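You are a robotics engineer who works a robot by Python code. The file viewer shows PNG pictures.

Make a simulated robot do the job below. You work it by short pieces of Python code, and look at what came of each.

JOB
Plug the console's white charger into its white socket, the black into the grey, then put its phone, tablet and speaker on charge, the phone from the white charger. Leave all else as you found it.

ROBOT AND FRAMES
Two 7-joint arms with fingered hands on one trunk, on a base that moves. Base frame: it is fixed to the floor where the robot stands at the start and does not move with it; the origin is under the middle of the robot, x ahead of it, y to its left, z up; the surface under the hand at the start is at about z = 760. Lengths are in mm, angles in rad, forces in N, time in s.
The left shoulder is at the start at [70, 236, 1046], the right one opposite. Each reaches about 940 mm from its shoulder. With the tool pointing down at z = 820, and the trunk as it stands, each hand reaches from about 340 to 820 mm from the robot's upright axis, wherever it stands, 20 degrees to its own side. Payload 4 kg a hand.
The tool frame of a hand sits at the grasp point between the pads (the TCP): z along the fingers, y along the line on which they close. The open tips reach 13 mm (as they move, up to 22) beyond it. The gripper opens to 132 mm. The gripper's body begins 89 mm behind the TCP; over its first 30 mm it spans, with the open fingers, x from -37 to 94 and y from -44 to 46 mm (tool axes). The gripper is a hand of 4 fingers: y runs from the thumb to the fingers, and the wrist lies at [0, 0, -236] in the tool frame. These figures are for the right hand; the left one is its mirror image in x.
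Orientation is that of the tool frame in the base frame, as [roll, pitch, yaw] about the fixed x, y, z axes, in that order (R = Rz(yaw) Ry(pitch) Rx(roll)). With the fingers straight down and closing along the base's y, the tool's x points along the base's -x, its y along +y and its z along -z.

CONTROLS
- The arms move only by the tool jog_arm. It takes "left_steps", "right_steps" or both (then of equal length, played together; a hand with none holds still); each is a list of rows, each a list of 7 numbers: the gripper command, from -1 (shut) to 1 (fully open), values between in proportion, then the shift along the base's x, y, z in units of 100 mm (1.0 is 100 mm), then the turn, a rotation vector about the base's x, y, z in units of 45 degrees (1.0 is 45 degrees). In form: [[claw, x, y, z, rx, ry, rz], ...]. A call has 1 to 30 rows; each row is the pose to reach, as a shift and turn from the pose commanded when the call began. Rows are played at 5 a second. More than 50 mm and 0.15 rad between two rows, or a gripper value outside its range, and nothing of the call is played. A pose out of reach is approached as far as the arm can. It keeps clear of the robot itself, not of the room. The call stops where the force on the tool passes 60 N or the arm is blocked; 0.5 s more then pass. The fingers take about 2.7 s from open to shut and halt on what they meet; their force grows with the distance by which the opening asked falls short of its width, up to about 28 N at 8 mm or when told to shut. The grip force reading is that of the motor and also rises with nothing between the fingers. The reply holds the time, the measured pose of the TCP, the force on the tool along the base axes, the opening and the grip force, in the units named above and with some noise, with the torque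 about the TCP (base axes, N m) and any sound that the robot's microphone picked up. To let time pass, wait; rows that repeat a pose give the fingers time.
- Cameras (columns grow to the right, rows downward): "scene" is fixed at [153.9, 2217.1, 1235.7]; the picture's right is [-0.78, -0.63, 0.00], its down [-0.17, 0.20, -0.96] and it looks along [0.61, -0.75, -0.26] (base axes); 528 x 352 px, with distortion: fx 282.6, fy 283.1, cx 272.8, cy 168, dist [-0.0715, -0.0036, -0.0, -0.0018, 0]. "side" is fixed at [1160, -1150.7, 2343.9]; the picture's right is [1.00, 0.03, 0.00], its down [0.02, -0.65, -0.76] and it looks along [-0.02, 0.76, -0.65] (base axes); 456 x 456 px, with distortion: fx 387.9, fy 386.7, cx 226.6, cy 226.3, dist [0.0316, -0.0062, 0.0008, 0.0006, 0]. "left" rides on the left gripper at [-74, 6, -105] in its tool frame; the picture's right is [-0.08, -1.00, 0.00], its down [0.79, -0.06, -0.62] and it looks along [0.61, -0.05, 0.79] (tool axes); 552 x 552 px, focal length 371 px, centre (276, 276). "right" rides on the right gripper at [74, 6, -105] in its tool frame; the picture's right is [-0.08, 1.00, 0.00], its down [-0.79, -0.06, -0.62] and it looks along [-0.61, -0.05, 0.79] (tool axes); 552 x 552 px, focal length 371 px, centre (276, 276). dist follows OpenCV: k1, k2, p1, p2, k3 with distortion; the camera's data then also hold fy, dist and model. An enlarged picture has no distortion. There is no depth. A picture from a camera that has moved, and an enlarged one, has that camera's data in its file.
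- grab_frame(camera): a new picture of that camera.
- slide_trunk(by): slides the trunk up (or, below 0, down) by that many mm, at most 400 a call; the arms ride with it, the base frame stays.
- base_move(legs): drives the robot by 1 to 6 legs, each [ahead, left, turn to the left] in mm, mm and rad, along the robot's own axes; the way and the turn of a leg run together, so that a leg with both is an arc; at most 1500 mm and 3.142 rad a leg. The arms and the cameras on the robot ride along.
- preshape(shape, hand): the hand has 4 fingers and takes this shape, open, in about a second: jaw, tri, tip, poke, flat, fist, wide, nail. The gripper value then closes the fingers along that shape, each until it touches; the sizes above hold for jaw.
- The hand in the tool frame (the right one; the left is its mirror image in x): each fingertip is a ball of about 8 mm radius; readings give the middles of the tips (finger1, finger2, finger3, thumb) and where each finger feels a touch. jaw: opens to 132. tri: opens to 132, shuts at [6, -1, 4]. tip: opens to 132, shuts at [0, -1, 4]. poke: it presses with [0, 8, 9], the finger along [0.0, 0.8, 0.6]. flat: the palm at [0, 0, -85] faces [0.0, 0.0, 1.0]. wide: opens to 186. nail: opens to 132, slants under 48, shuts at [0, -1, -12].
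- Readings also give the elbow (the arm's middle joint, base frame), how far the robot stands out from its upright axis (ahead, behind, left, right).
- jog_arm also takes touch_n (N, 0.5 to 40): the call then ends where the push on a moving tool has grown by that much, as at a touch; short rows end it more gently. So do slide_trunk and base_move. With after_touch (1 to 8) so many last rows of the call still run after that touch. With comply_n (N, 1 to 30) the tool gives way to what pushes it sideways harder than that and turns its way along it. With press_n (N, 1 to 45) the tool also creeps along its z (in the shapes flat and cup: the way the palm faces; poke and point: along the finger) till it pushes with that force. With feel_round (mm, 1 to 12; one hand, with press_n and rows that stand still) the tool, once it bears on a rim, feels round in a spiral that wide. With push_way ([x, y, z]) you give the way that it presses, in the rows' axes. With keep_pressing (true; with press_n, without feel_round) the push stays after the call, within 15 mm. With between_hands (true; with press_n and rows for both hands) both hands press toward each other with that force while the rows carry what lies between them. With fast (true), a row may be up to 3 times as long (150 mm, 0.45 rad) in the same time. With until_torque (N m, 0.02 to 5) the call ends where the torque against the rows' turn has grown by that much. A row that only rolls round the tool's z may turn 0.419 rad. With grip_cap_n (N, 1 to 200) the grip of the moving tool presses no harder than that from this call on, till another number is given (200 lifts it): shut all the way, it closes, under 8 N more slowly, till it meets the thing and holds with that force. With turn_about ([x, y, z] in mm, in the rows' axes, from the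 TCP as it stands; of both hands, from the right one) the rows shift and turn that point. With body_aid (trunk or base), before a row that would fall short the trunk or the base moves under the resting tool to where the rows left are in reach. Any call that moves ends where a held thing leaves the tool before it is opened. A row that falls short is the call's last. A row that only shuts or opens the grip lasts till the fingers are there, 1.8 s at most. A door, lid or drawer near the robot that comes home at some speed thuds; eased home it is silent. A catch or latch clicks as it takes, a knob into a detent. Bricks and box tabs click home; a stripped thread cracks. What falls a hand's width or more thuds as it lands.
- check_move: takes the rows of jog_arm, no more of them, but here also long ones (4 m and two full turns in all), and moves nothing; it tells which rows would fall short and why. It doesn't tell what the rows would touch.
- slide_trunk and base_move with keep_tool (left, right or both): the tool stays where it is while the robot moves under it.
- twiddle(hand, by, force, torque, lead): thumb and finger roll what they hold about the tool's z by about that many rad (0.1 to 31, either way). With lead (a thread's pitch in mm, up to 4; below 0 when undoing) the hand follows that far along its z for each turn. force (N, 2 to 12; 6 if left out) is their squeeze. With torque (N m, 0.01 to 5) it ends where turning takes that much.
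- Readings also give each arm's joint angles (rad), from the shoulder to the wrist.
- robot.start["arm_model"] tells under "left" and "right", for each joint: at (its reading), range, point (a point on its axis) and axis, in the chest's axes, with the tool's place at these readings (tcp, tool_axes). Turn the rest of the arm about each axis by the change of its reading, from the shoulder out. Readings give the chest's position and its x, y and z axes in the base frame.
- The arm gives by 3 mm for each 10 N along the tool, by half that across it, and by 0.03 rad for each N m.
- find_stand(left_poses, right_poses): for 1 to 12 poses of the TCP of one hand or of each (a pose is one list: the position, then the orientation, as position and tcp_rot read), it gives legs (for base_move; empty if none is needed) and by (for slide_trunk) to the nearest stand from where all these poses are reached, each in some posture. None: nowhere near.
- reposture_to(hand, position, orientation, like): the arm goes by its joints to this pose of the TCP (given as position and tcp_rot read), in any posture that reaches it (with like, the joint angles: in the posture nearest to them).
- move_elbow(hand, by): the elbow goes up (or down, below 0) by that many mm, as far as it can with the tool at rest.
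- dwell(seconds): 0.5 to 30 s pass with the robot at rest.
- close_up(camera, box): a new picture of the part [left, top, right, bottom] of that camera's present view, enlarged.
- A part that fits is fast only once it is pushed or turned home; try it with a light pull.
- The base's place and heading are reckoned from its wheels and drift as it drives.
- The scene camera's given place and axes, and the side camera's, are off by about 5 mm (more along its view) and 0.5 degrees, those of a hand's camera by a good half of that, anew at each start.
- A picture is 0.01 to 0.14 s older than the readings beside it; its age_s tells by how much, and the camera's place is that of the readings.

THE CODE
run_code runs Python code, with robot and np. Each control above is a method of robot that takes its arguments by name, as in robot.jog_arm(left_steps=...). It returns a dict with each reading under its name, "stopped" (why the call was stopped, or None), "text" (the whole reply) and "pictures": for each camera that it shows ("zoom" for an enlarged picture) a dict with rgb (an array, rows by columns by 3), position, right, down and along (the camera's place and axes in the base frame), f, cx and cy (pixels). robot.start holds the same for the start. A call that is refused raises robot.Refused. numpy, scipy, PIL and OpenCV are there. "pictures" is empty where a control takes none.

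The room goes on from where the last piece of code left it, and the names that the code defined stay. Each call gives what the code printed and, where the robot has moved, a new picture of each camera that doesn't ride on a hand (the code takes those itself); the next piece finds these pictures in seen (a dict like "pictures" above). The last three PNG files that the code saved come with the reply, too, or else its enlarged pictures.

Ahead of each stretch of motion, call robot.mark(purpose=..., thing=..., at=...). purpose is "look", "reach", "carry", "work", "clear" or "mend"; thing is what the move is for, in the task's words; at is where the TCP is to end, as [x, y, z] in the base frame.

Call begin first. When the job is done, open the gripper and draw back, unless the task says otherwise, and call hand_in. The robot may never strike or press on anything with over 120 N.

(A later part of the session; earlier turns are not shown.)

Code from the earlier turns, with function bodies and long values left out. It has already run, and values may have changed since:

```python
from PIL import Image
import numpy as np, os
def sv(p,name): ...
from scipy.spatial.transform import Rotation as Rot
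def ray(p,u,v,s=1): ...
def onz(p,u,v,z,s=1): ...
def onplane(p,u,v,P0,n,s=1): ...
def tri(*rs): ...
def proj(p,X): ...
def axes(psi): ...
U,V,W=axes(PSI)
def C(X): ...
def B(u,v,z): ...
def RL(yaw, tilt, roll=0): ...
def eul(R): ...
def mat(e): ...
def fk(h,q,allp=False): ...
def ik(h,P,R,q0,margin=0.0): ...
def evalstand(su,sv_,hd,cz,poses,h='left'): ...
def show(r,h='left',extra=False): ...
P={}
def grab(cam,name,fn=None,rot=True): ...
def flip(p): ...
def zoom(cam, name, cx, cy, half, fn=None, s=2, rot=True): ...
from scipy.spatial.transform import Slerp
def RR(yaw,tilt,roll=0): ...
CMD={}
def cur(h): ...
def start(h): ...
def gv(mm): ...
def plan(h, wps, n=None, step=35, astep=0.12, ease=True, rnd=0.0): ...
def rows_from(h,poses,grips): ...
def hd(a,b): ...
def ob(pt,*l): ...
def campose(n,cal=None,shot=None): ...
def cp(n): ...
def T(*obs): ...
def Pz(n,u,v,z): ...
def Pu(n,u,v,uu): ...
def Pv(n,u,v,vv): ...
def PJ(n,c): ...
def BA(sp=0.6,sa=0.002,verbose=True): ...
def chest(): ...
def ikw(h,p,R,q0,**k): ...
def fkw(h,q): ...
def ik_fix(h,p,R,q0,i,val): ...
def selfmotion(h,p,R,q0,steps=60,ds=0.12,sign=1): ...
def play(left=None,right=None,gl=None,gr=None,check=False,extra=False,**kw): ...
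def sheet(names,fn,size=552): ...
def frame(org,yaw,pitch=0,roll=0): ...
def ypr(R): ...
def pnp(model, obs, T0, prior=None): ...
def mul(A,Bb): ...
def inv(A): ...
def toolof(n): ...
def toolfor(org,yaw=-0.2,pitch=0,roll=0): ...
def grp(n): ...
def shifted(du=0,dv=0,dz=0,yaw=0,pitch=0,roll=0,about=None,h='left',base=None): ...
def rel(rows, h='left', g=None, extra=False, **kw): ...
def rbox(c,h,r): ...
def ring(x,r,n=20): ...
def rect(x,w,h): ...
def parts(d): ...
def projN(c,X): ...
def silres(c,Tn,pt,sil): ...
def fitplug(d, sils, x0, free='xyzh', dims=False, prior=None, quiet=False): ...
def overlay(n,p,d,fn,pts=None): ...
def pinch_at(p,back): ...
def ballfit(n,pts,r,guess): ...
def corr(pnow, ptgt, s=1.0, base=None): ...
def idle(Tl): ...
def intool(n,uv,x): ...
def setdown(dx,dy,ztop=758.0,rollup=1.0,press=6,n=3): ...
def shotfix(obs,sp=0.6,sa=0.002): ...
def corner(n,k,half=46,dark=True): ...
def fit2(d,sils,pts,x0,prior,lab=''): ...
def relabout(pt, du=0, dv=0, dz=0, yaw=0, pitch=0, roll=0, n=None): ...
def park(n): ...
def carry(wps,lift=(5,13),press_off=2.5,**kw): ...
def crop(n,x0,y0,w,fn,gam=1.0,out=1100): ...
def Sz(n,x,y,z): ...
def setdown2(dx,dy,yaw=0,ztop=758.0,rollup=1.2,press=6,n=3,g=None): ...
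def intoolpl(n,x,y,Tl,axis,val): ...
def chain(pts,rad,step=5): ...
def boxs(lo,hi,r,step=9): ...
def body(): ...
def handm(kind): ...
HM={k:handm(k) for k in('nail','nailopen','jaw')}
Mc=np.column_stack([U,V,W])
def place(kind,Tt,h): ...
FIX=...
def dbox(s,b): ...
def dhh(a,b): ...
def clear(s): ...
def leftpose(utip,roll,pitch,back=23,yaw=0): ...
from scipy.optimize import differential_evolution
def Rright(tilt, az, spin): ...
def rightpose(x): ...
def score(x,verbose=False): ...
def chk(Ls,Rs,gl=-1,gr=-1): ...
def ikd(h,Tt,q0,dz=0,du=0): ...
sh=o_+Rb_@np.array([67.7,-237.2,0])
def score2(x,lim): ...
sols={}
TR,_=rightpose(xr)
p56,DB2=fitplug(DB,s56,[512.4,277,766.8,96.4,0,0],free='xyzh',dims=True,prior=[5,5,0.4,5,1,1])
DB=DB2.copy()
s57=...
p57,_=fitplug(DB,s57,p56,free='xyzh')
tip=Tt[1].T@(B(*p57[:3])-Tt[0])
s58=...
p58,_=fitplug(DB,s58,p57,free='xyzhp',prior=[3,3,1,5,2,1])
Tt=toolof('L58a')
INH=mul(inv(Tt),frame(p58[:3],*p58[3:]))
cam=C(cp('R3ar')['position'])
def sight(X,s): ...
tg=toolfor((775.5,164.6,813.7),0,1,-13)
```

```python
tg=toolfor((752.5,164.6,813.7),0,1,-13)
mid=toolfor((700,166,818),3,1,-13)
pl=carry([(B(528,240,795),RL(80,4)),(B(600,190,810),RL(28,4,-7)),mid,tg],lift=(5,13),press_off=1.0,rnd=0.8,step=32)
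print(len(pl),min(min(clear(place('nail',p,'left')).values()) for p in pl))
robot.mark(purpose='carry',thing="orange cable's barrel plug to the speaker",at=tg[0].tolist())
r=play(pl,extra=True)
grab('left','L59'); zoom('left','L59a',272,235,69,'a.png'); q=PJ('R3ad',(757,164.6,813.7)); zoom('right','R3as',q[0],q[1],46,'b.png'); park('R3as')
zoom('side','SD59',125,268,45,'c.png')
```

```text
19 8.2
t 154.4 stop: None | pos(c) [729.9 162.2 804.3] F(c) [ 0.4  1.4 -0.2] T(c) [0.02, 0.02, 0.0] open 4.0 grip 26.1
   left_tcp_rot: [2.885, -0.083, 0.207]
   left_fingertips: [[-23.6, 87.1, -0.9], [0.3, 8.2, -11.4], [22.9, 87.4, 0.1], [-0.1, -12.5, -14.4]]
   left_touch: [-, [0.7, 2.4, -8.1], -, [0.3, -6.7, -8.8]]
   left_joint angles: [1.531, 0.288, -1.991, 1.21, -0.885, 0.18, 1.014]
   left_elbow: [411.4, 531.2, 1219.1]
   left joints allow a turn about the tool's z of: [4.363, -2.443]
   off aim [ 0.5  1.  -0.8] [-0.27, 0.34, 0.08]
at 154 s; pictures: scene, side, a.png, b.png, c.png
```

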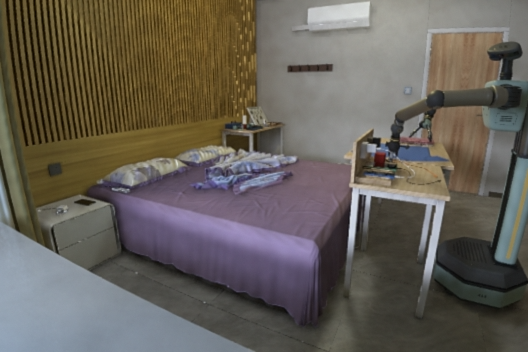

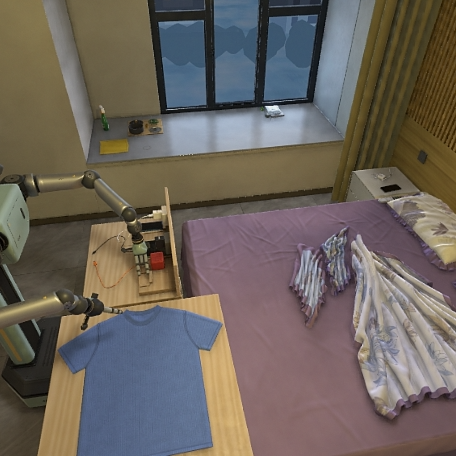

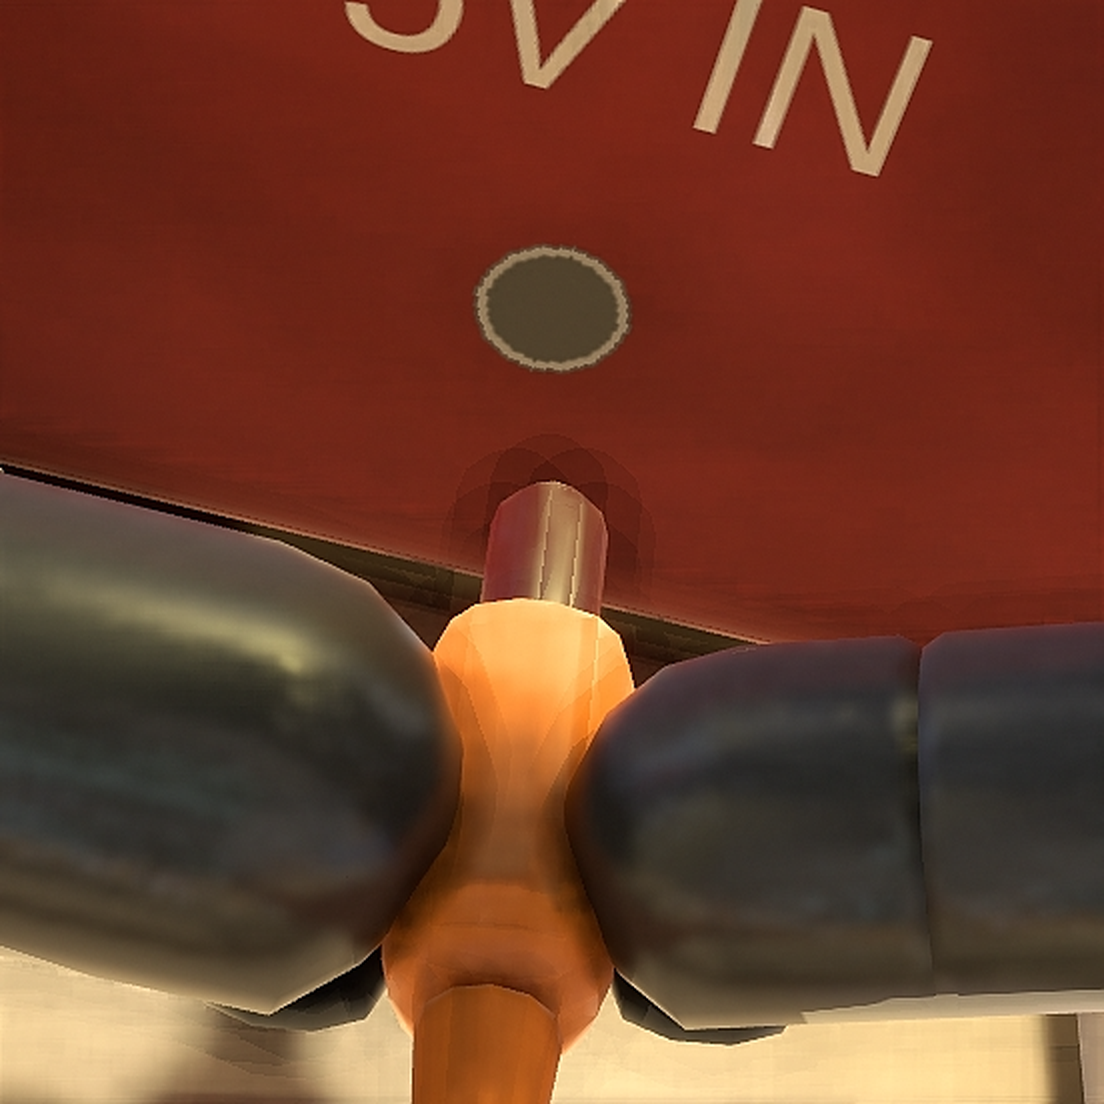

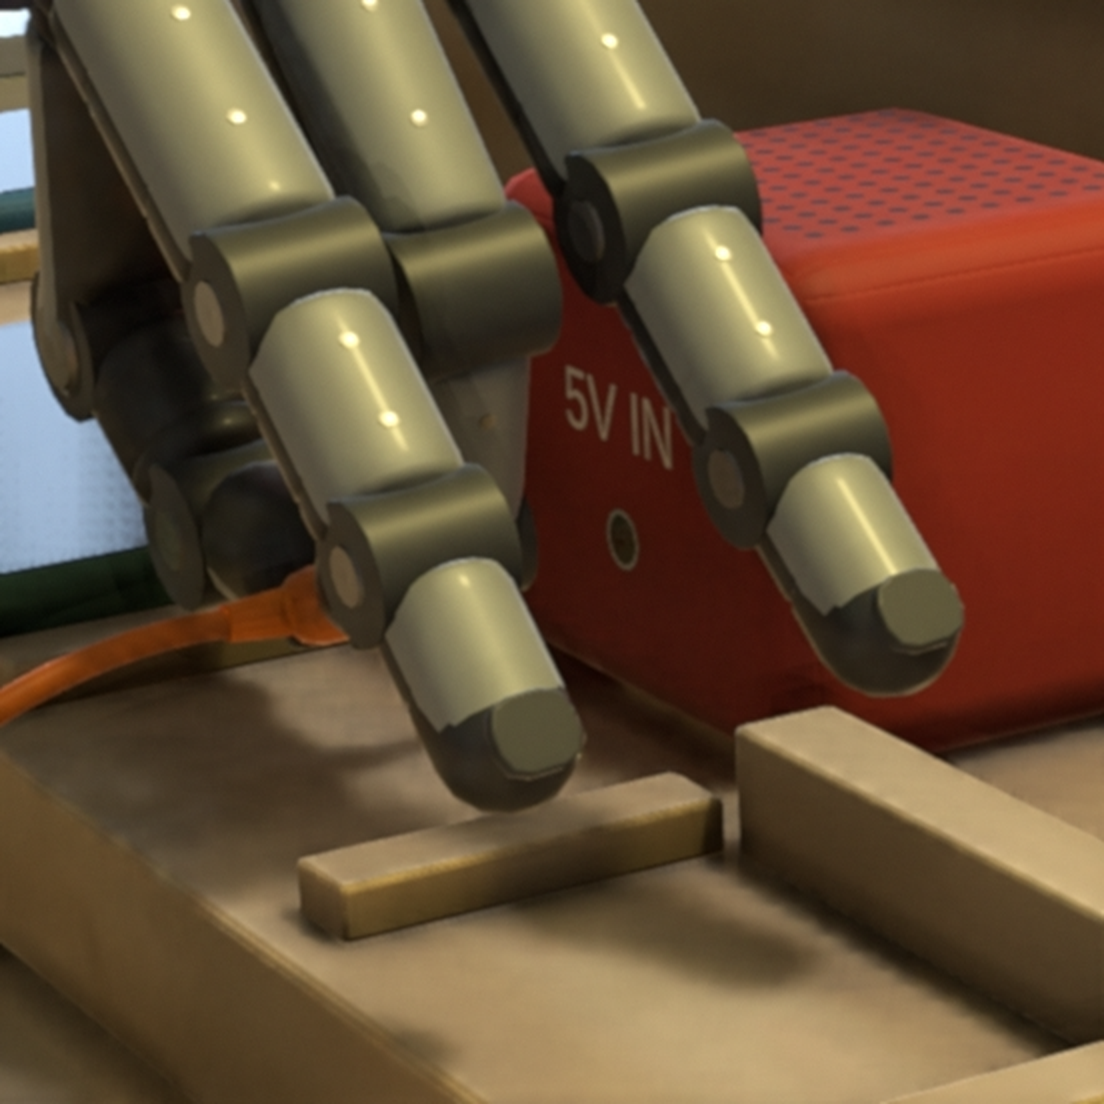

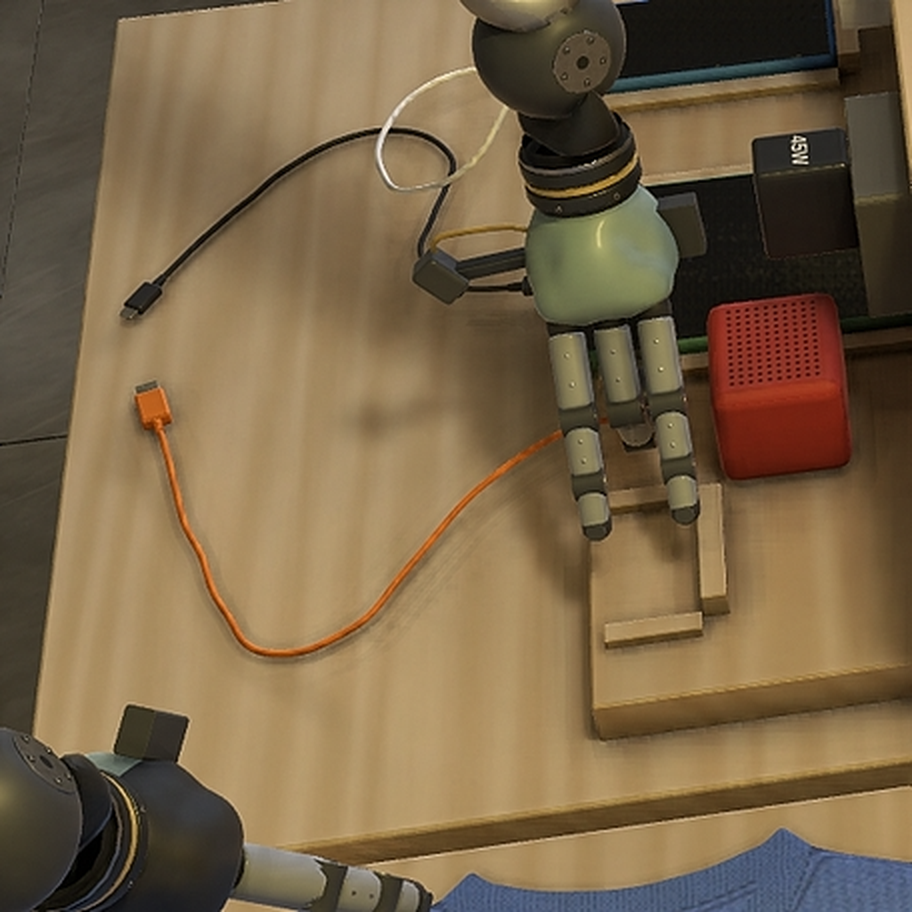

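```python
s59={'L59a':{'m':[(551,481),(522,489),(496,510),(488,540),(481,600),(578,490),(600,515),(607,550),(601,612)],'b':[(522,598),(478,603),(448,624),(434,650),(383,955),(391,1000),(411,1034),(564,1052),(598,1012),(613,975),(636,690),(620,636),(600,616)],'r':[(415,1030),(413,1100),(560,1045),(552,1100)]}}
Tn=mul(toolof('L59a'),INH); x0=list(C(Tn[0]))+[0,1,-13]; print(x0)
pa,_=fitplug(DB,s59,x0,free='xyzhp',prior=[3,3,3,4,3,1])
s59['R3as']={'b':[(313,566),(296,636),(315,646),(347,640)],'r':[(220,606),(228,642),(280,590)]}
p59,_=fitplug(DB,s59,x0,free='xyzhp',prior=[3,3,3,4,3,1])
print('port',T(('L59a',553,309),('R3as',623,540)))
print('text',T(('L59a',540,89),('R3as',605,441)),T(('L59a',870,177),('R3as',668,468)))
overlay('R3as',p59,DB,'a.png'); overlay('L59a',p59,DB,'b.png'); Image.fromarray(P['L59']['rgb']).save('c.png')
print([Pu('L59a',*x,766.6) for x in [(473,300),(633,318),(553,245),(553,374)]])
```

```text
[np.float64(752.6059461900427), np.float64(164.77849962106077), np.float64(812.9306046525732), 0, 1, -13]
fit rms 1.55 pose [753.08, 163.83, 812.47, -1.79, 0.81, -13.0] sd [0.32, 0.06, 0.24, 0.1, 0.39] 
fit rms 1.97 pose [752.05, 164.0, 813.22, -1.71, -0.18, -13.0] sd [0.12, 0.04, 0.13, 0.09, 0.22] 
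port (array([766.9, 164.8, 813.7]), [0.1, 0.1])
text (array([767. , 168.6, 825.8]), [0.0, 0.0]) (array([766.6, 152.3, 826. ]), [0.1, 0.1])
[array([766.6, 168.8, 813.4]), array([766.6, 160.9, 814.6]), array([766.6, 165.8, 817.7]), array([766.6, 163.9, 810.1])]
at 154 s; pictures: a.png, b.png, c.png
```

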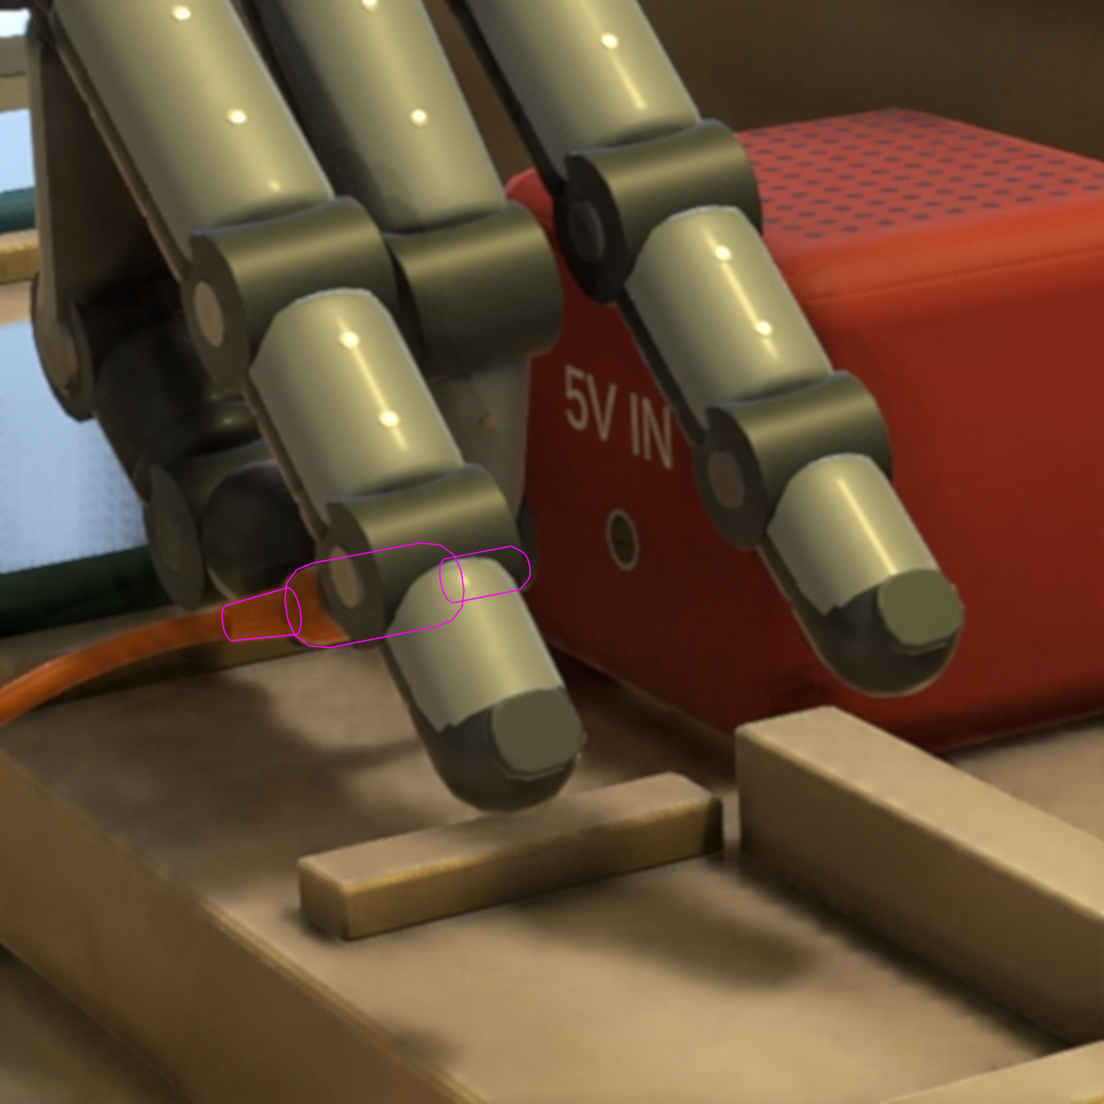

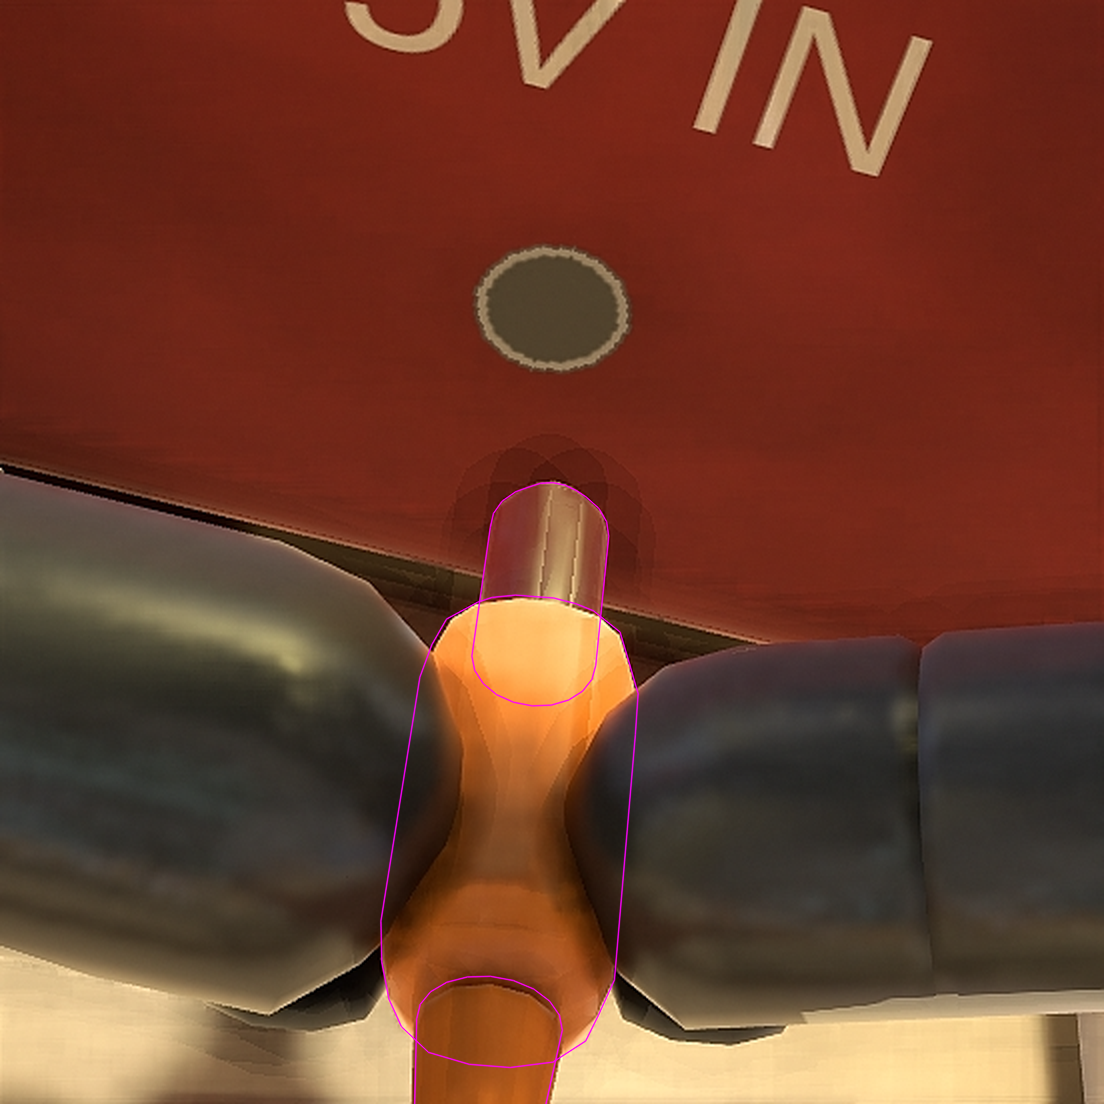

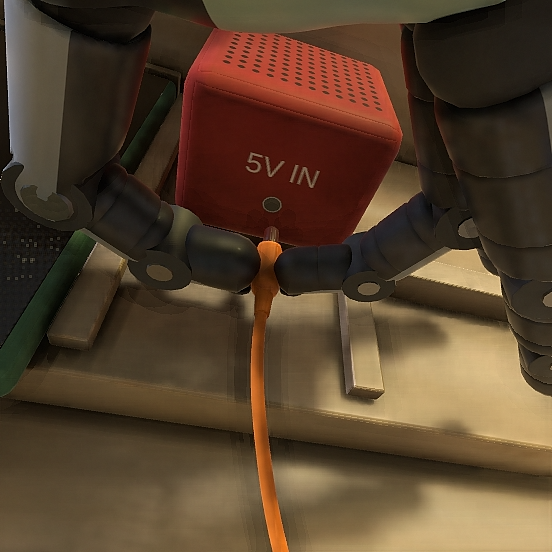

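```python
INH=mul(inv(toolof('L59a')),frame(p59[:3],*p59[3:])); print(INH[0])
s=body()
for x in(-23,23): s+=chain([(x,33,-92),(x,69,-55),(x,82,-23),(x,87,0)],[11,12,11,9])
s+=chain([(0,33,-92),(0,57,-46),(0,33,-17),(0,10,-10)],[11,12,11,8])+chain([(0,-32,-88),(0,-54,-46),(0,-34,-19),(0,-14,-12)],[13,13,11,9])
HM['nail2']=np.array(s)
s=body()
for x in(-23,0,23): s+=chain([(x,33,-92),(x,62,-50),(x,72,-18),(x,74,5)],[11,12,11,8.5])
s+=chain([(0,-32,-88),(0,-64,-50),(0,-74,-17),(0,-76,4)],[13,13,11,9]); HM['jawopen']=np.array(s)
TLf=toolfor((776.2,164.5,813.7),-1.7,0.3,-13); LH=place('nail2',TLf,'left'); LH0=place('nail2',toolof('L59a'),'left'); print(clear(LH))
o=differential_evolution(score2,[(790,824),(144,170),(25,70),(60,110),(-30,50)],args=(678,),popsize=10,maxiter=35,seed=3,tol=1e-3,polish=False); xr=o.x; score(xr,True)
TR,_=rightpose(xr); preR=(TR[0]-TR[1][:,2]*65+W*18,TR[1]); TRh=(TR[0]+W*7,TR[1])
Rm=Slerp([0,1],Rot.from_matrix([cur('right')[1],TR[1]]))
CMD.pop('right',None)
pr=plan('right',[(B(735,-40,975),Rm(0.8).as_matrix()),preR,TRh],rnd=1.0,step=28)
gr=np.clip(np.linspace(0.85,-1-2*4/len(pr),len(pr)),-1,1)
for p_,g_ in zip(pr,gr):
    s=place('jaw' if g_<-0.7 else 'jawopen',p_,'right'); c=clear(s); k=min(c,key=c.get); print(C(p_[0]),round(g_,2),k,c[k],round(dhh(s,LH0),1))
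play(right=pr,gr=gr,check=True);
```

```text
[23.3 -1.  -8.4]
{'board': 86.2, 'socket': 57.1, 'charger': 5.9, 'speaker': 2.6, 'riser': 12.5, 'stop': 14.5, 'railL': 20.3, 'railR': 43.4, 'trail': 10.7, 'tablet': 14.5}
[814.3 144.2  52.9  80.3   9.9] 3 [816.5 146.6 874.8] {'board': 29.1, 'socket': 6.7, 'charger': 18.1, 'riser': 65.5, 'stop': 60.1, 'speaker': 12.6, 'hand': 6.8}
[ 569.1 -192.6  932.9] 0.85 riser 250.8 292.5
[ 585. -178.  937.] 0.74 riser 238.5 270.6
[ 600.9 -163.3  941. ] 0.63 riser 226.5 250.2
[ 616.9 -148.7  945. ] 0.52 riser 214.7 231.3
[ 632.8 -134.   949.1] 0.4 riser 203.2 213.6
[ 648.7 -119.3  953.1] 0.29 riser 191.9 197.7
[ 664.7 -104.7  957.2] 0.18 riser 180.8 184.9
[680.6 -90.  961.2] 0.07 riser 170.0 175.5
[696.5 -75.4 965.2] -0.04 riser 159.5 168.7
[712.5 -60.7 969.3] -0.15 riser 149.8 162.3
[727.9 -45.1 971.9] -0.27 board 131.1 151.5
[741.9 -26.1 969.9] -0.38 board 111.7 134.4
[754.4  -3.9 963.5] -0.49 board 94.8 112.4
[766.6  18.9 956.3] -0.6 board 78.4 91.4
[778.9  41.7 949.1] -0.71 board 70.3 74.3
[791.1  64.5 941.9] -0.82 board 53.9 60.3
[802.1  86.7 933. ] -0.93 board 43.1 49.1
[809.3 107.4 919.4] -1.0 board 36.3 36.9
[813.1 126.6 901.4] -1.0 socket 21.4 30.1
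[815.3 139.9 888.3] -1.0 socket 10.5 28.5
[816.5 146.6 881.8] -1.0 speaker 6.5 27.0
CHECK: ok
at 154 s; pictures: scene, side
```

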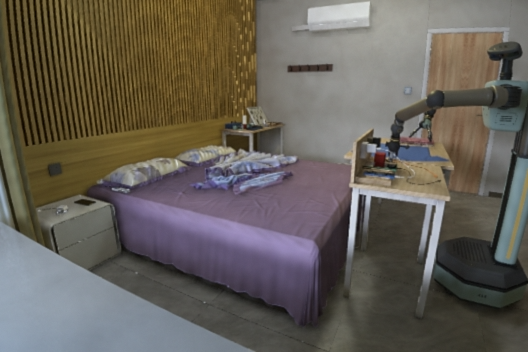

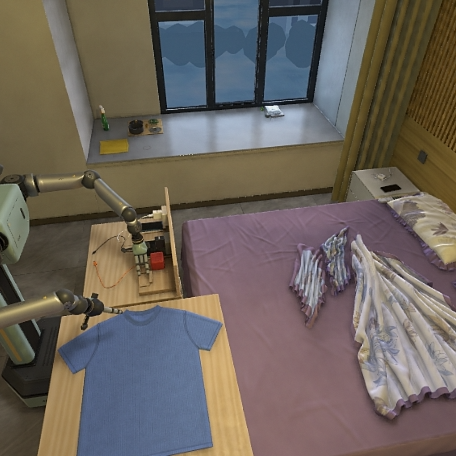

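```python
TR1=(TR[0]+W*14-TR[1][:,2]*6,TR[1])
pr=plan('right',[(B(735,-40,975),Rm(0.8).as_matrix()),preR,TR1],rnd=1.0,step=30)
gr=np.clip(np.linspace(0.85,-1-2*6/len(pr),len(pr)),-1,1); print(len(pr))
robot.mark(purpose='reach',thing='speaker (to steady it)',at=TR[0].tolist())
r=play(right=pr,gr=gr,extra=True)
grab('right','R4','a.png'); zoom('side','SD60',150,262,28,'b.png'); grab('left','L60','c.png')
```

```text
20
t 159.5 stop: None | pos(c) [816.6 140.6 890.8] F(c) [ 0.1 -0.1 -0.5] T(c) [-0.01, 0.01, 0.0] open 0.0 grip 27.9
   left_touch: [-, [-0.5, 4.1, -8.0], -, [-0.3, -7.4, -9.2]]
   right_tcp_rot: [2.227, -0.133, 3.09]
   right_fingertips: [[23.6, -6.6, 0.2], [-0.7, 10.2, 6.3], [-22.7, -6.9, 0.8], [0.1, -0.2, -0.3]]
   right_joint angles: [1.306, 0.206, -1.473, 0.663, -0.862, 0.583, 0.833]
   right_elbow: [503.8, -42.7, 1160.6]
   right joints allow a turn about the tool's z of: [2.443, -4.887]
   off aim [ 0.9 -1.3 -1.6] [-0.11, -0.21, 0.01]
at 160 s; pictures: scene, side, a.png, b.png, c.png
```

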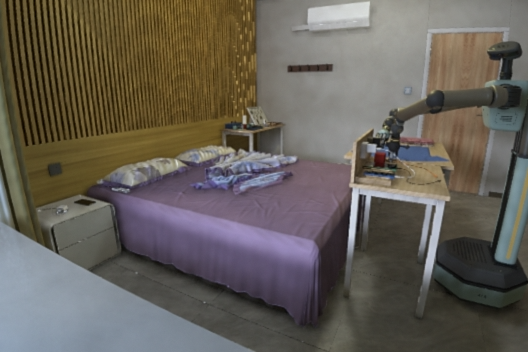

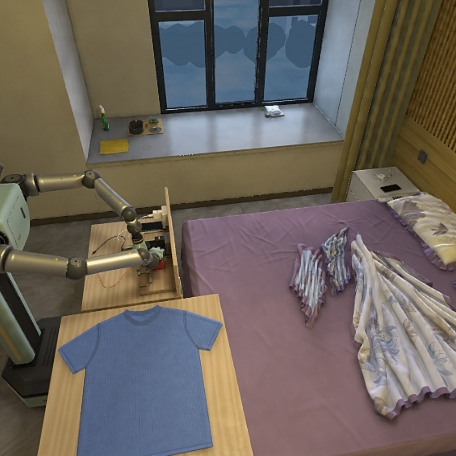

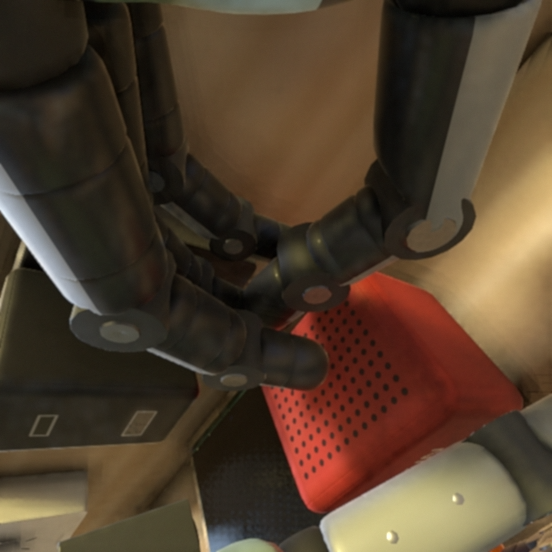

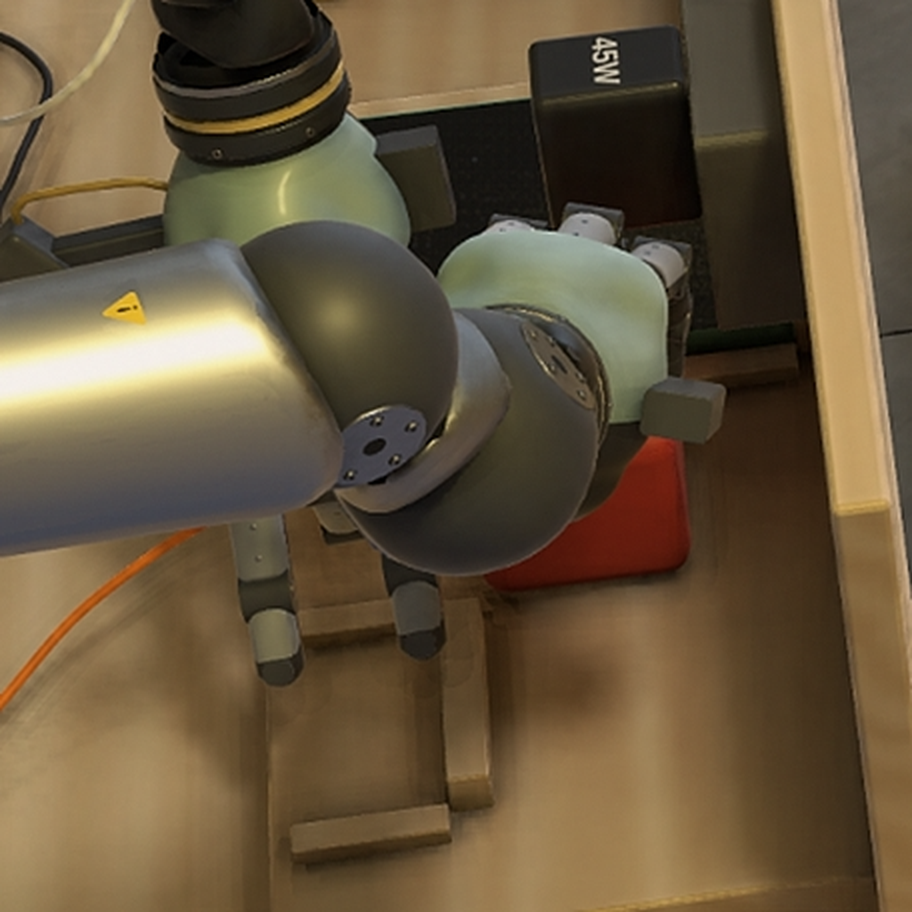

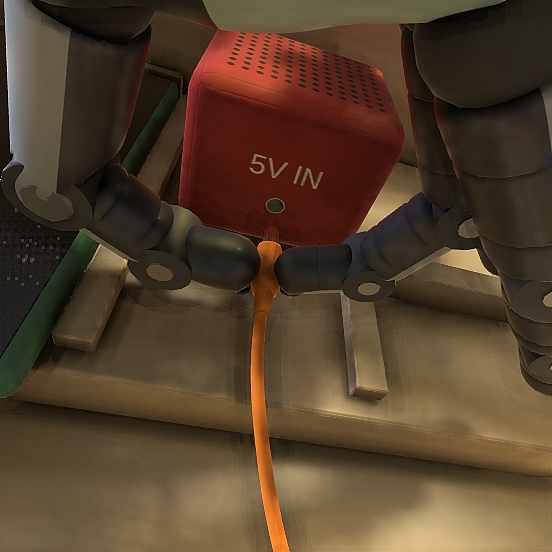

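```python
Tr=cur('right')
for k,(x,y,xx) in dict(nPIP=(118,331,34),nDIP=(233,381,33),tPIP=(433,237,12),tDIP=(316,294,11),fDIP=(232,245,-13),fPIP=(158,183,-12),ntip=(303,362,23)).items(): print(k,intoolpl('R4',x,y,Tr,0,xx))
print('ports',Pu('R4',43,425,804.6),Pu('R4',139,424,804.6))
zoom('right','R4a',300,350,138,'a.png')
zoom('scene','SC60',385,145,25,'b.png')
print((Mc.T@Tr[1]).round(2))
```

```text
nPIP [ 34.   30.4 -43. ]
nDIP [ 33.   11.9 -13.5]
tPIP [ 12.  -38.2 -39.3]
tDIP [ 11.  -12.1 -17.6]
fDIP [-13.   11.7 -14.2]
fPIP [-12.   28.8 -40.9]
ntip [23.  -7.8  0.2]
ports [804.6 193.8 944.4] [804.6 194.2 916.3]
[[-0.9  0.3  0.1]
 [ 0.3  0.6  0.8]
 [ 0.1  0.8 -0.6]]
at 163 s; pictures: a.png, b.png
```

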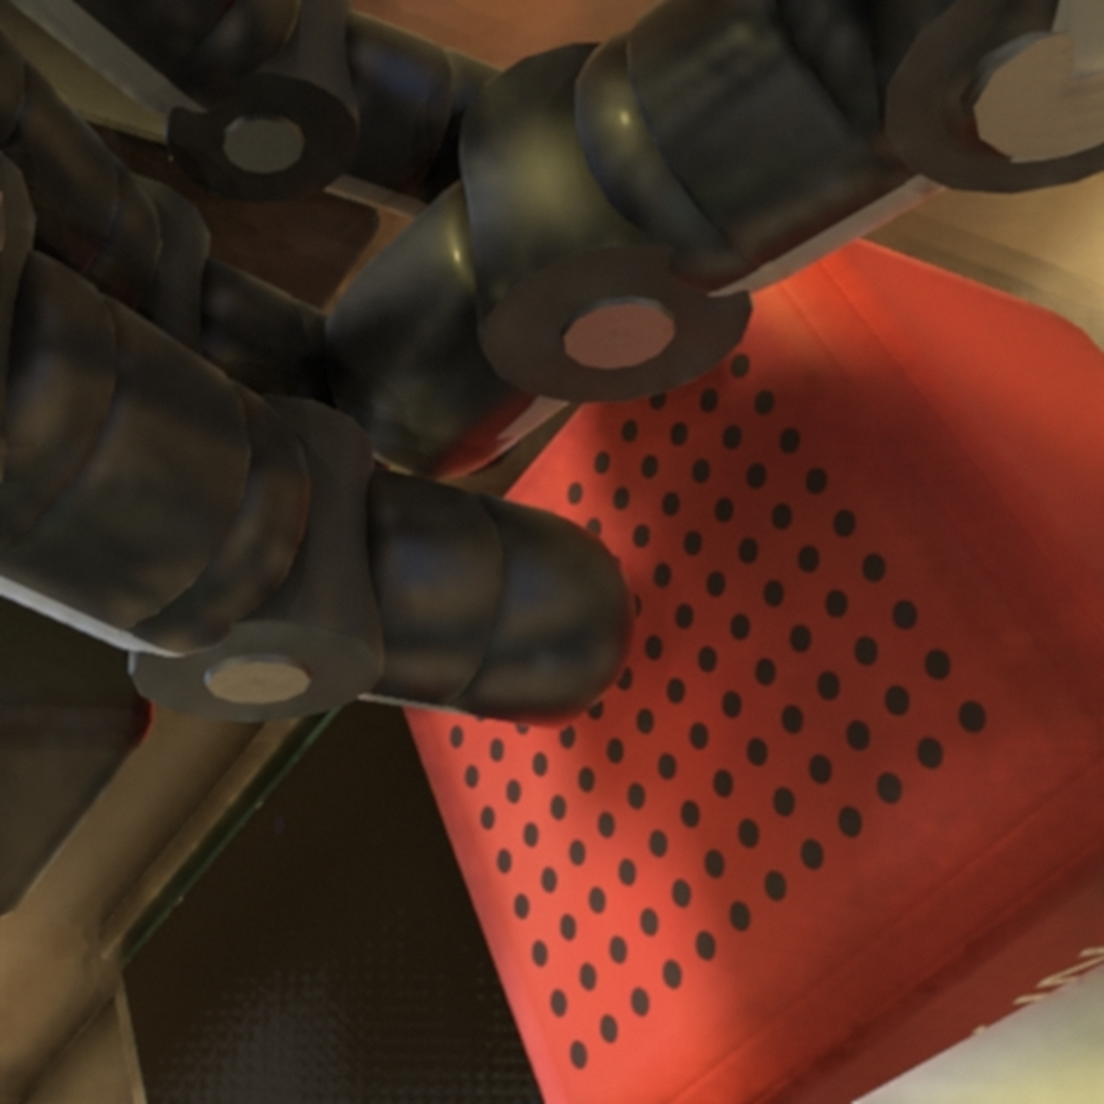

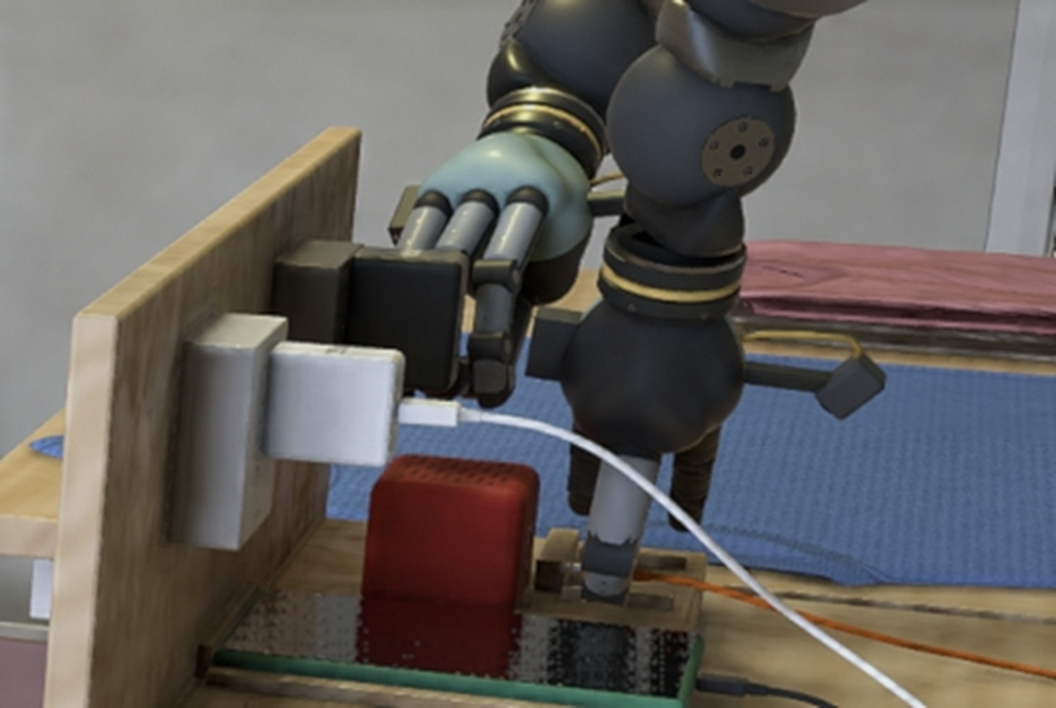

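```python
s=body()
for x in(-23,23): s+=chain([(x,33,-92),(x,30,-42),(x,12,-14),(x,-7,0.5)],[11,12,11,8])
s+=chain([(0,33,-92),(0,37,-42),(0,22,-12),(0,10,6)],[11,12,11,8])+chain([(0,-32,-88),(0,-38,-39),(0,-12,-17.6),(0,0,-0.3)],[13,13,10.5,8.5])
HM['jaw']=np.array(s)
FIX['speaker']=([766.6,125,790],[838,204,856],8)
KEY=np.array([[23,-7,0.5,8],[-23,-7,0.5,8],[0,0,-0.3,8.5],[0,-12,-17.6,10.5],[0,-25,-28,11],[0,-38,-39,13]],float)
def rp3(x):
    cu,cv,tilt,az,spin=x; R=Rright(tilt,az,spin); return (B(cu,cv,864)-R@KEY[0,:3],R)
def sc3(x,verbose=False):
    Tr=rp3(x); s=place('jaw',Tr,'right'); s[:,:3]=s[:,:3]
    k=np.c_[(KEY[:,:3]@Tr[1].T+Tr[0])@Mc,KEY[:,3]]; d=dbox(k,FIX['speaker'])
    lo=s.copy(); lo[:,2]-=3
    c={n:dbox(lo,FIX[n]).min() for n in('board','socket','charger')}; c['hand']=min(dhh(lo,LH),dhh(s,LH))
    w=np.linalg.norm(Tr[0]-236*Tr[1][:,2]-sh)
    pen=2*max(0,-d[1:].min())+2*max(0,4-d[4:].min())+0.7*max(0,d[2:4].min()-3)+0.5*max(0,w-680)
    if verbose: print(np.round(x,1),C(Tr[0]),{n:round(float(v),1) for n,v in c.items()},'gaps',d.round(1),k[:4,:2].round().tolist(),round(w))
    return -min(c.values())+pen
for vm in (142,148,154):
    o=differential_evolution(sc3,[(780,815),(vm,170),(30,65),(65,100),(-25,30)],popsize=10,maxiter=35,seed=3,tol=1e-3,polish=False); sc3(o.x,True); sols[vm]=o.x
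```

```text
[805.1 142.1  55.   76.3   7.9] [828.6 138.2 867.4] {'board': 22.4, 'socket': 15.5, 'charger': 29.5, 'hand': 15.6} gaps [ 0.   6.1  3.1  6.3 14.7 25.9] [[805.0, 142.0], [849.0, 128.0], [829.0, 138.0], [822.0, 118.0]] 680
[807.5 148.   64.9  72.6   4.5] [830.4 142.6 868.9] {'board': 22.9, 'socket': 13.9, 'charger': 28.3, 'hand': 13.9} gaps [ 0.   8.4  4.5  1.7  7.1 17.6] [[807.0, 148.0], [851.0, 133.0], [830.0, 142.0], [823.0, 123.0]] 677
[810.7 154.   63.1  65.1  -0.9] [832.7 147.  870.8] {'board': 23.1, 'socket': 10.6, 'charger': 22.3, 'hand': 10.7} gaps [ 0.  12.1  6.6  2.2  4.2 13. ] [[811.0, 154.0], [853.0, 135.0], [833.0, 147.0], [824.0, 128.0]] 654
at 163 s; pictures: none, as the robot has not moved
```

```python
def sc4(x,verbose=False):
    Tr=rp3(x); k=np.c_[(KEY[:,:3]@Tr[1].T+Tr[0])@Mc,KEY[:,3]]; d=dbox(k,FIX['speaker'])
    return sc3(x,verbose)+1.0*max(0,k[2,0]-823)+1.0*max(0,145-k[2,1])+1.0*max(0,d[2]-3)
for sd_ in (1,2):
    o=differential_evolution(sc4,[(785,810),(145,170),(35,65),(65,100),(-25,30)],popsize=10,maxiter=40,seed=sd_,tol=1e-3,polish=False); sc4(o.x,True); sols[sd_]=o.x
```

```text
[799.5 148.8  55.7  77.7   8.1] [823.  145.3 867.3] {'board': 27.3, 'socket': 10.7, 'charger': 23.2, 'hand': 10.6} gaps [ 0.   1.   3.   2.5  8.4 19. ] [[799.0, 149.0], [843.0, 136.0], [823.0, 145.0], [817.0, 125.0]] 680
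[799.4 148.6  55.4  77.8   8. ] [823.  145.2 867.3] {'board': 27.2, 'socket': 10.7, 'charger': 23.1, 'hand': 10.7} gaps [ 0.   1.   3.   2.7  8.6 19.3] [[799.0, 149.0], [843.0, 135.0], [823.0, 145.0], [817.0, 125.0]] 680
at 163 s; pictures: none, as the robot has not moved
```

```python
xr=np.array([801,148.5,55.5,77.7,8]); sc3(xr,True); TR=rp3(xr)
TRh=(TR[0]+W*(4+1.5),TR[1])
r=play(right=plan('right',[TRh],n=3))
robot.mark(purpose='work',thing='speaker (held down against the push)',at=TR[0].tolist())
r=rel([(0,0,0)]*7,h='right',press_n=22,push_way=[0,0,-1],keep_pressing=True,extra=True)
grab('right','R5','a.png'); grab('left','L61'); zoom('left','L61a',272,235,69,'b.png'); zoom('scene','SC61',385,145,25,'c.png')
```

```text
[801.  148.5  55.5  77.7   8. ] [824.6 145.1 867.4] {'board': 25.8, 'socket': 10.1, 'charger': 23.3, 'hand': 12.1} gaps [ 0.   2.2  3.   2.7  8.7 19.4] [[801.0, 149.0], [845.0, 135.0], [825.0, 145.0], [818.0, 125.0]] 681
t 166.1 stop: None | pos(c) [823.6 145.3 873.4] F(c) [ 0.2 -0.7 -0.4] T(c) [0.01, -0.0, -0.01] open 0.0 grip 28.6
   left_touch: [-, [0.0, 2.6, -8.3], -, [0.2, -7.1, -9.4]]
   right joints allow a turn about the tool's z of: [2.443, -5.061]
   off aim [-1.   0.2  0.5] [0.11, 0.27, -0.01]
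t 168.0 stop: None | pos(c) [825.1 144.1 860.9] F(c) [-6.4 -2.8 23.7] T(c) [-0.49, 0.21, -0.06] open 0.0 grip 6.8
   left_mean force: [-0.04, -0.07, -0.13]
   left_touch: [-, [0.0, 3.2, -8.5], -, [-0.1, -6.9, -9.2]]
   right_tcp_rot: [2.18, -0.109, 3.071]
   right_mean force: [-2.18, -2.86, 14.62]
   right_still pressing with: 22
   right_fingertips: [[23.8, -0.1, 4.1], [-0.6, 12.8, 9.1], [-22.6, -1.3, 4.8], [0.1, 5.3, -2.5]]
   right_touch: [-, -, -, [0.4, -18.0, -12.0]]
   right_joint angles: [1.264, 0.119, -1.534, 0.48, -0.757, 0.686, 0.803]
   right_elbow: [498.0, -12.8, 1144.8]
   right joints allow a turn about the tool's z of: [2.269, -5.061]
at 168 s; pictures: scene, side, a.png, b.png, c.png
```

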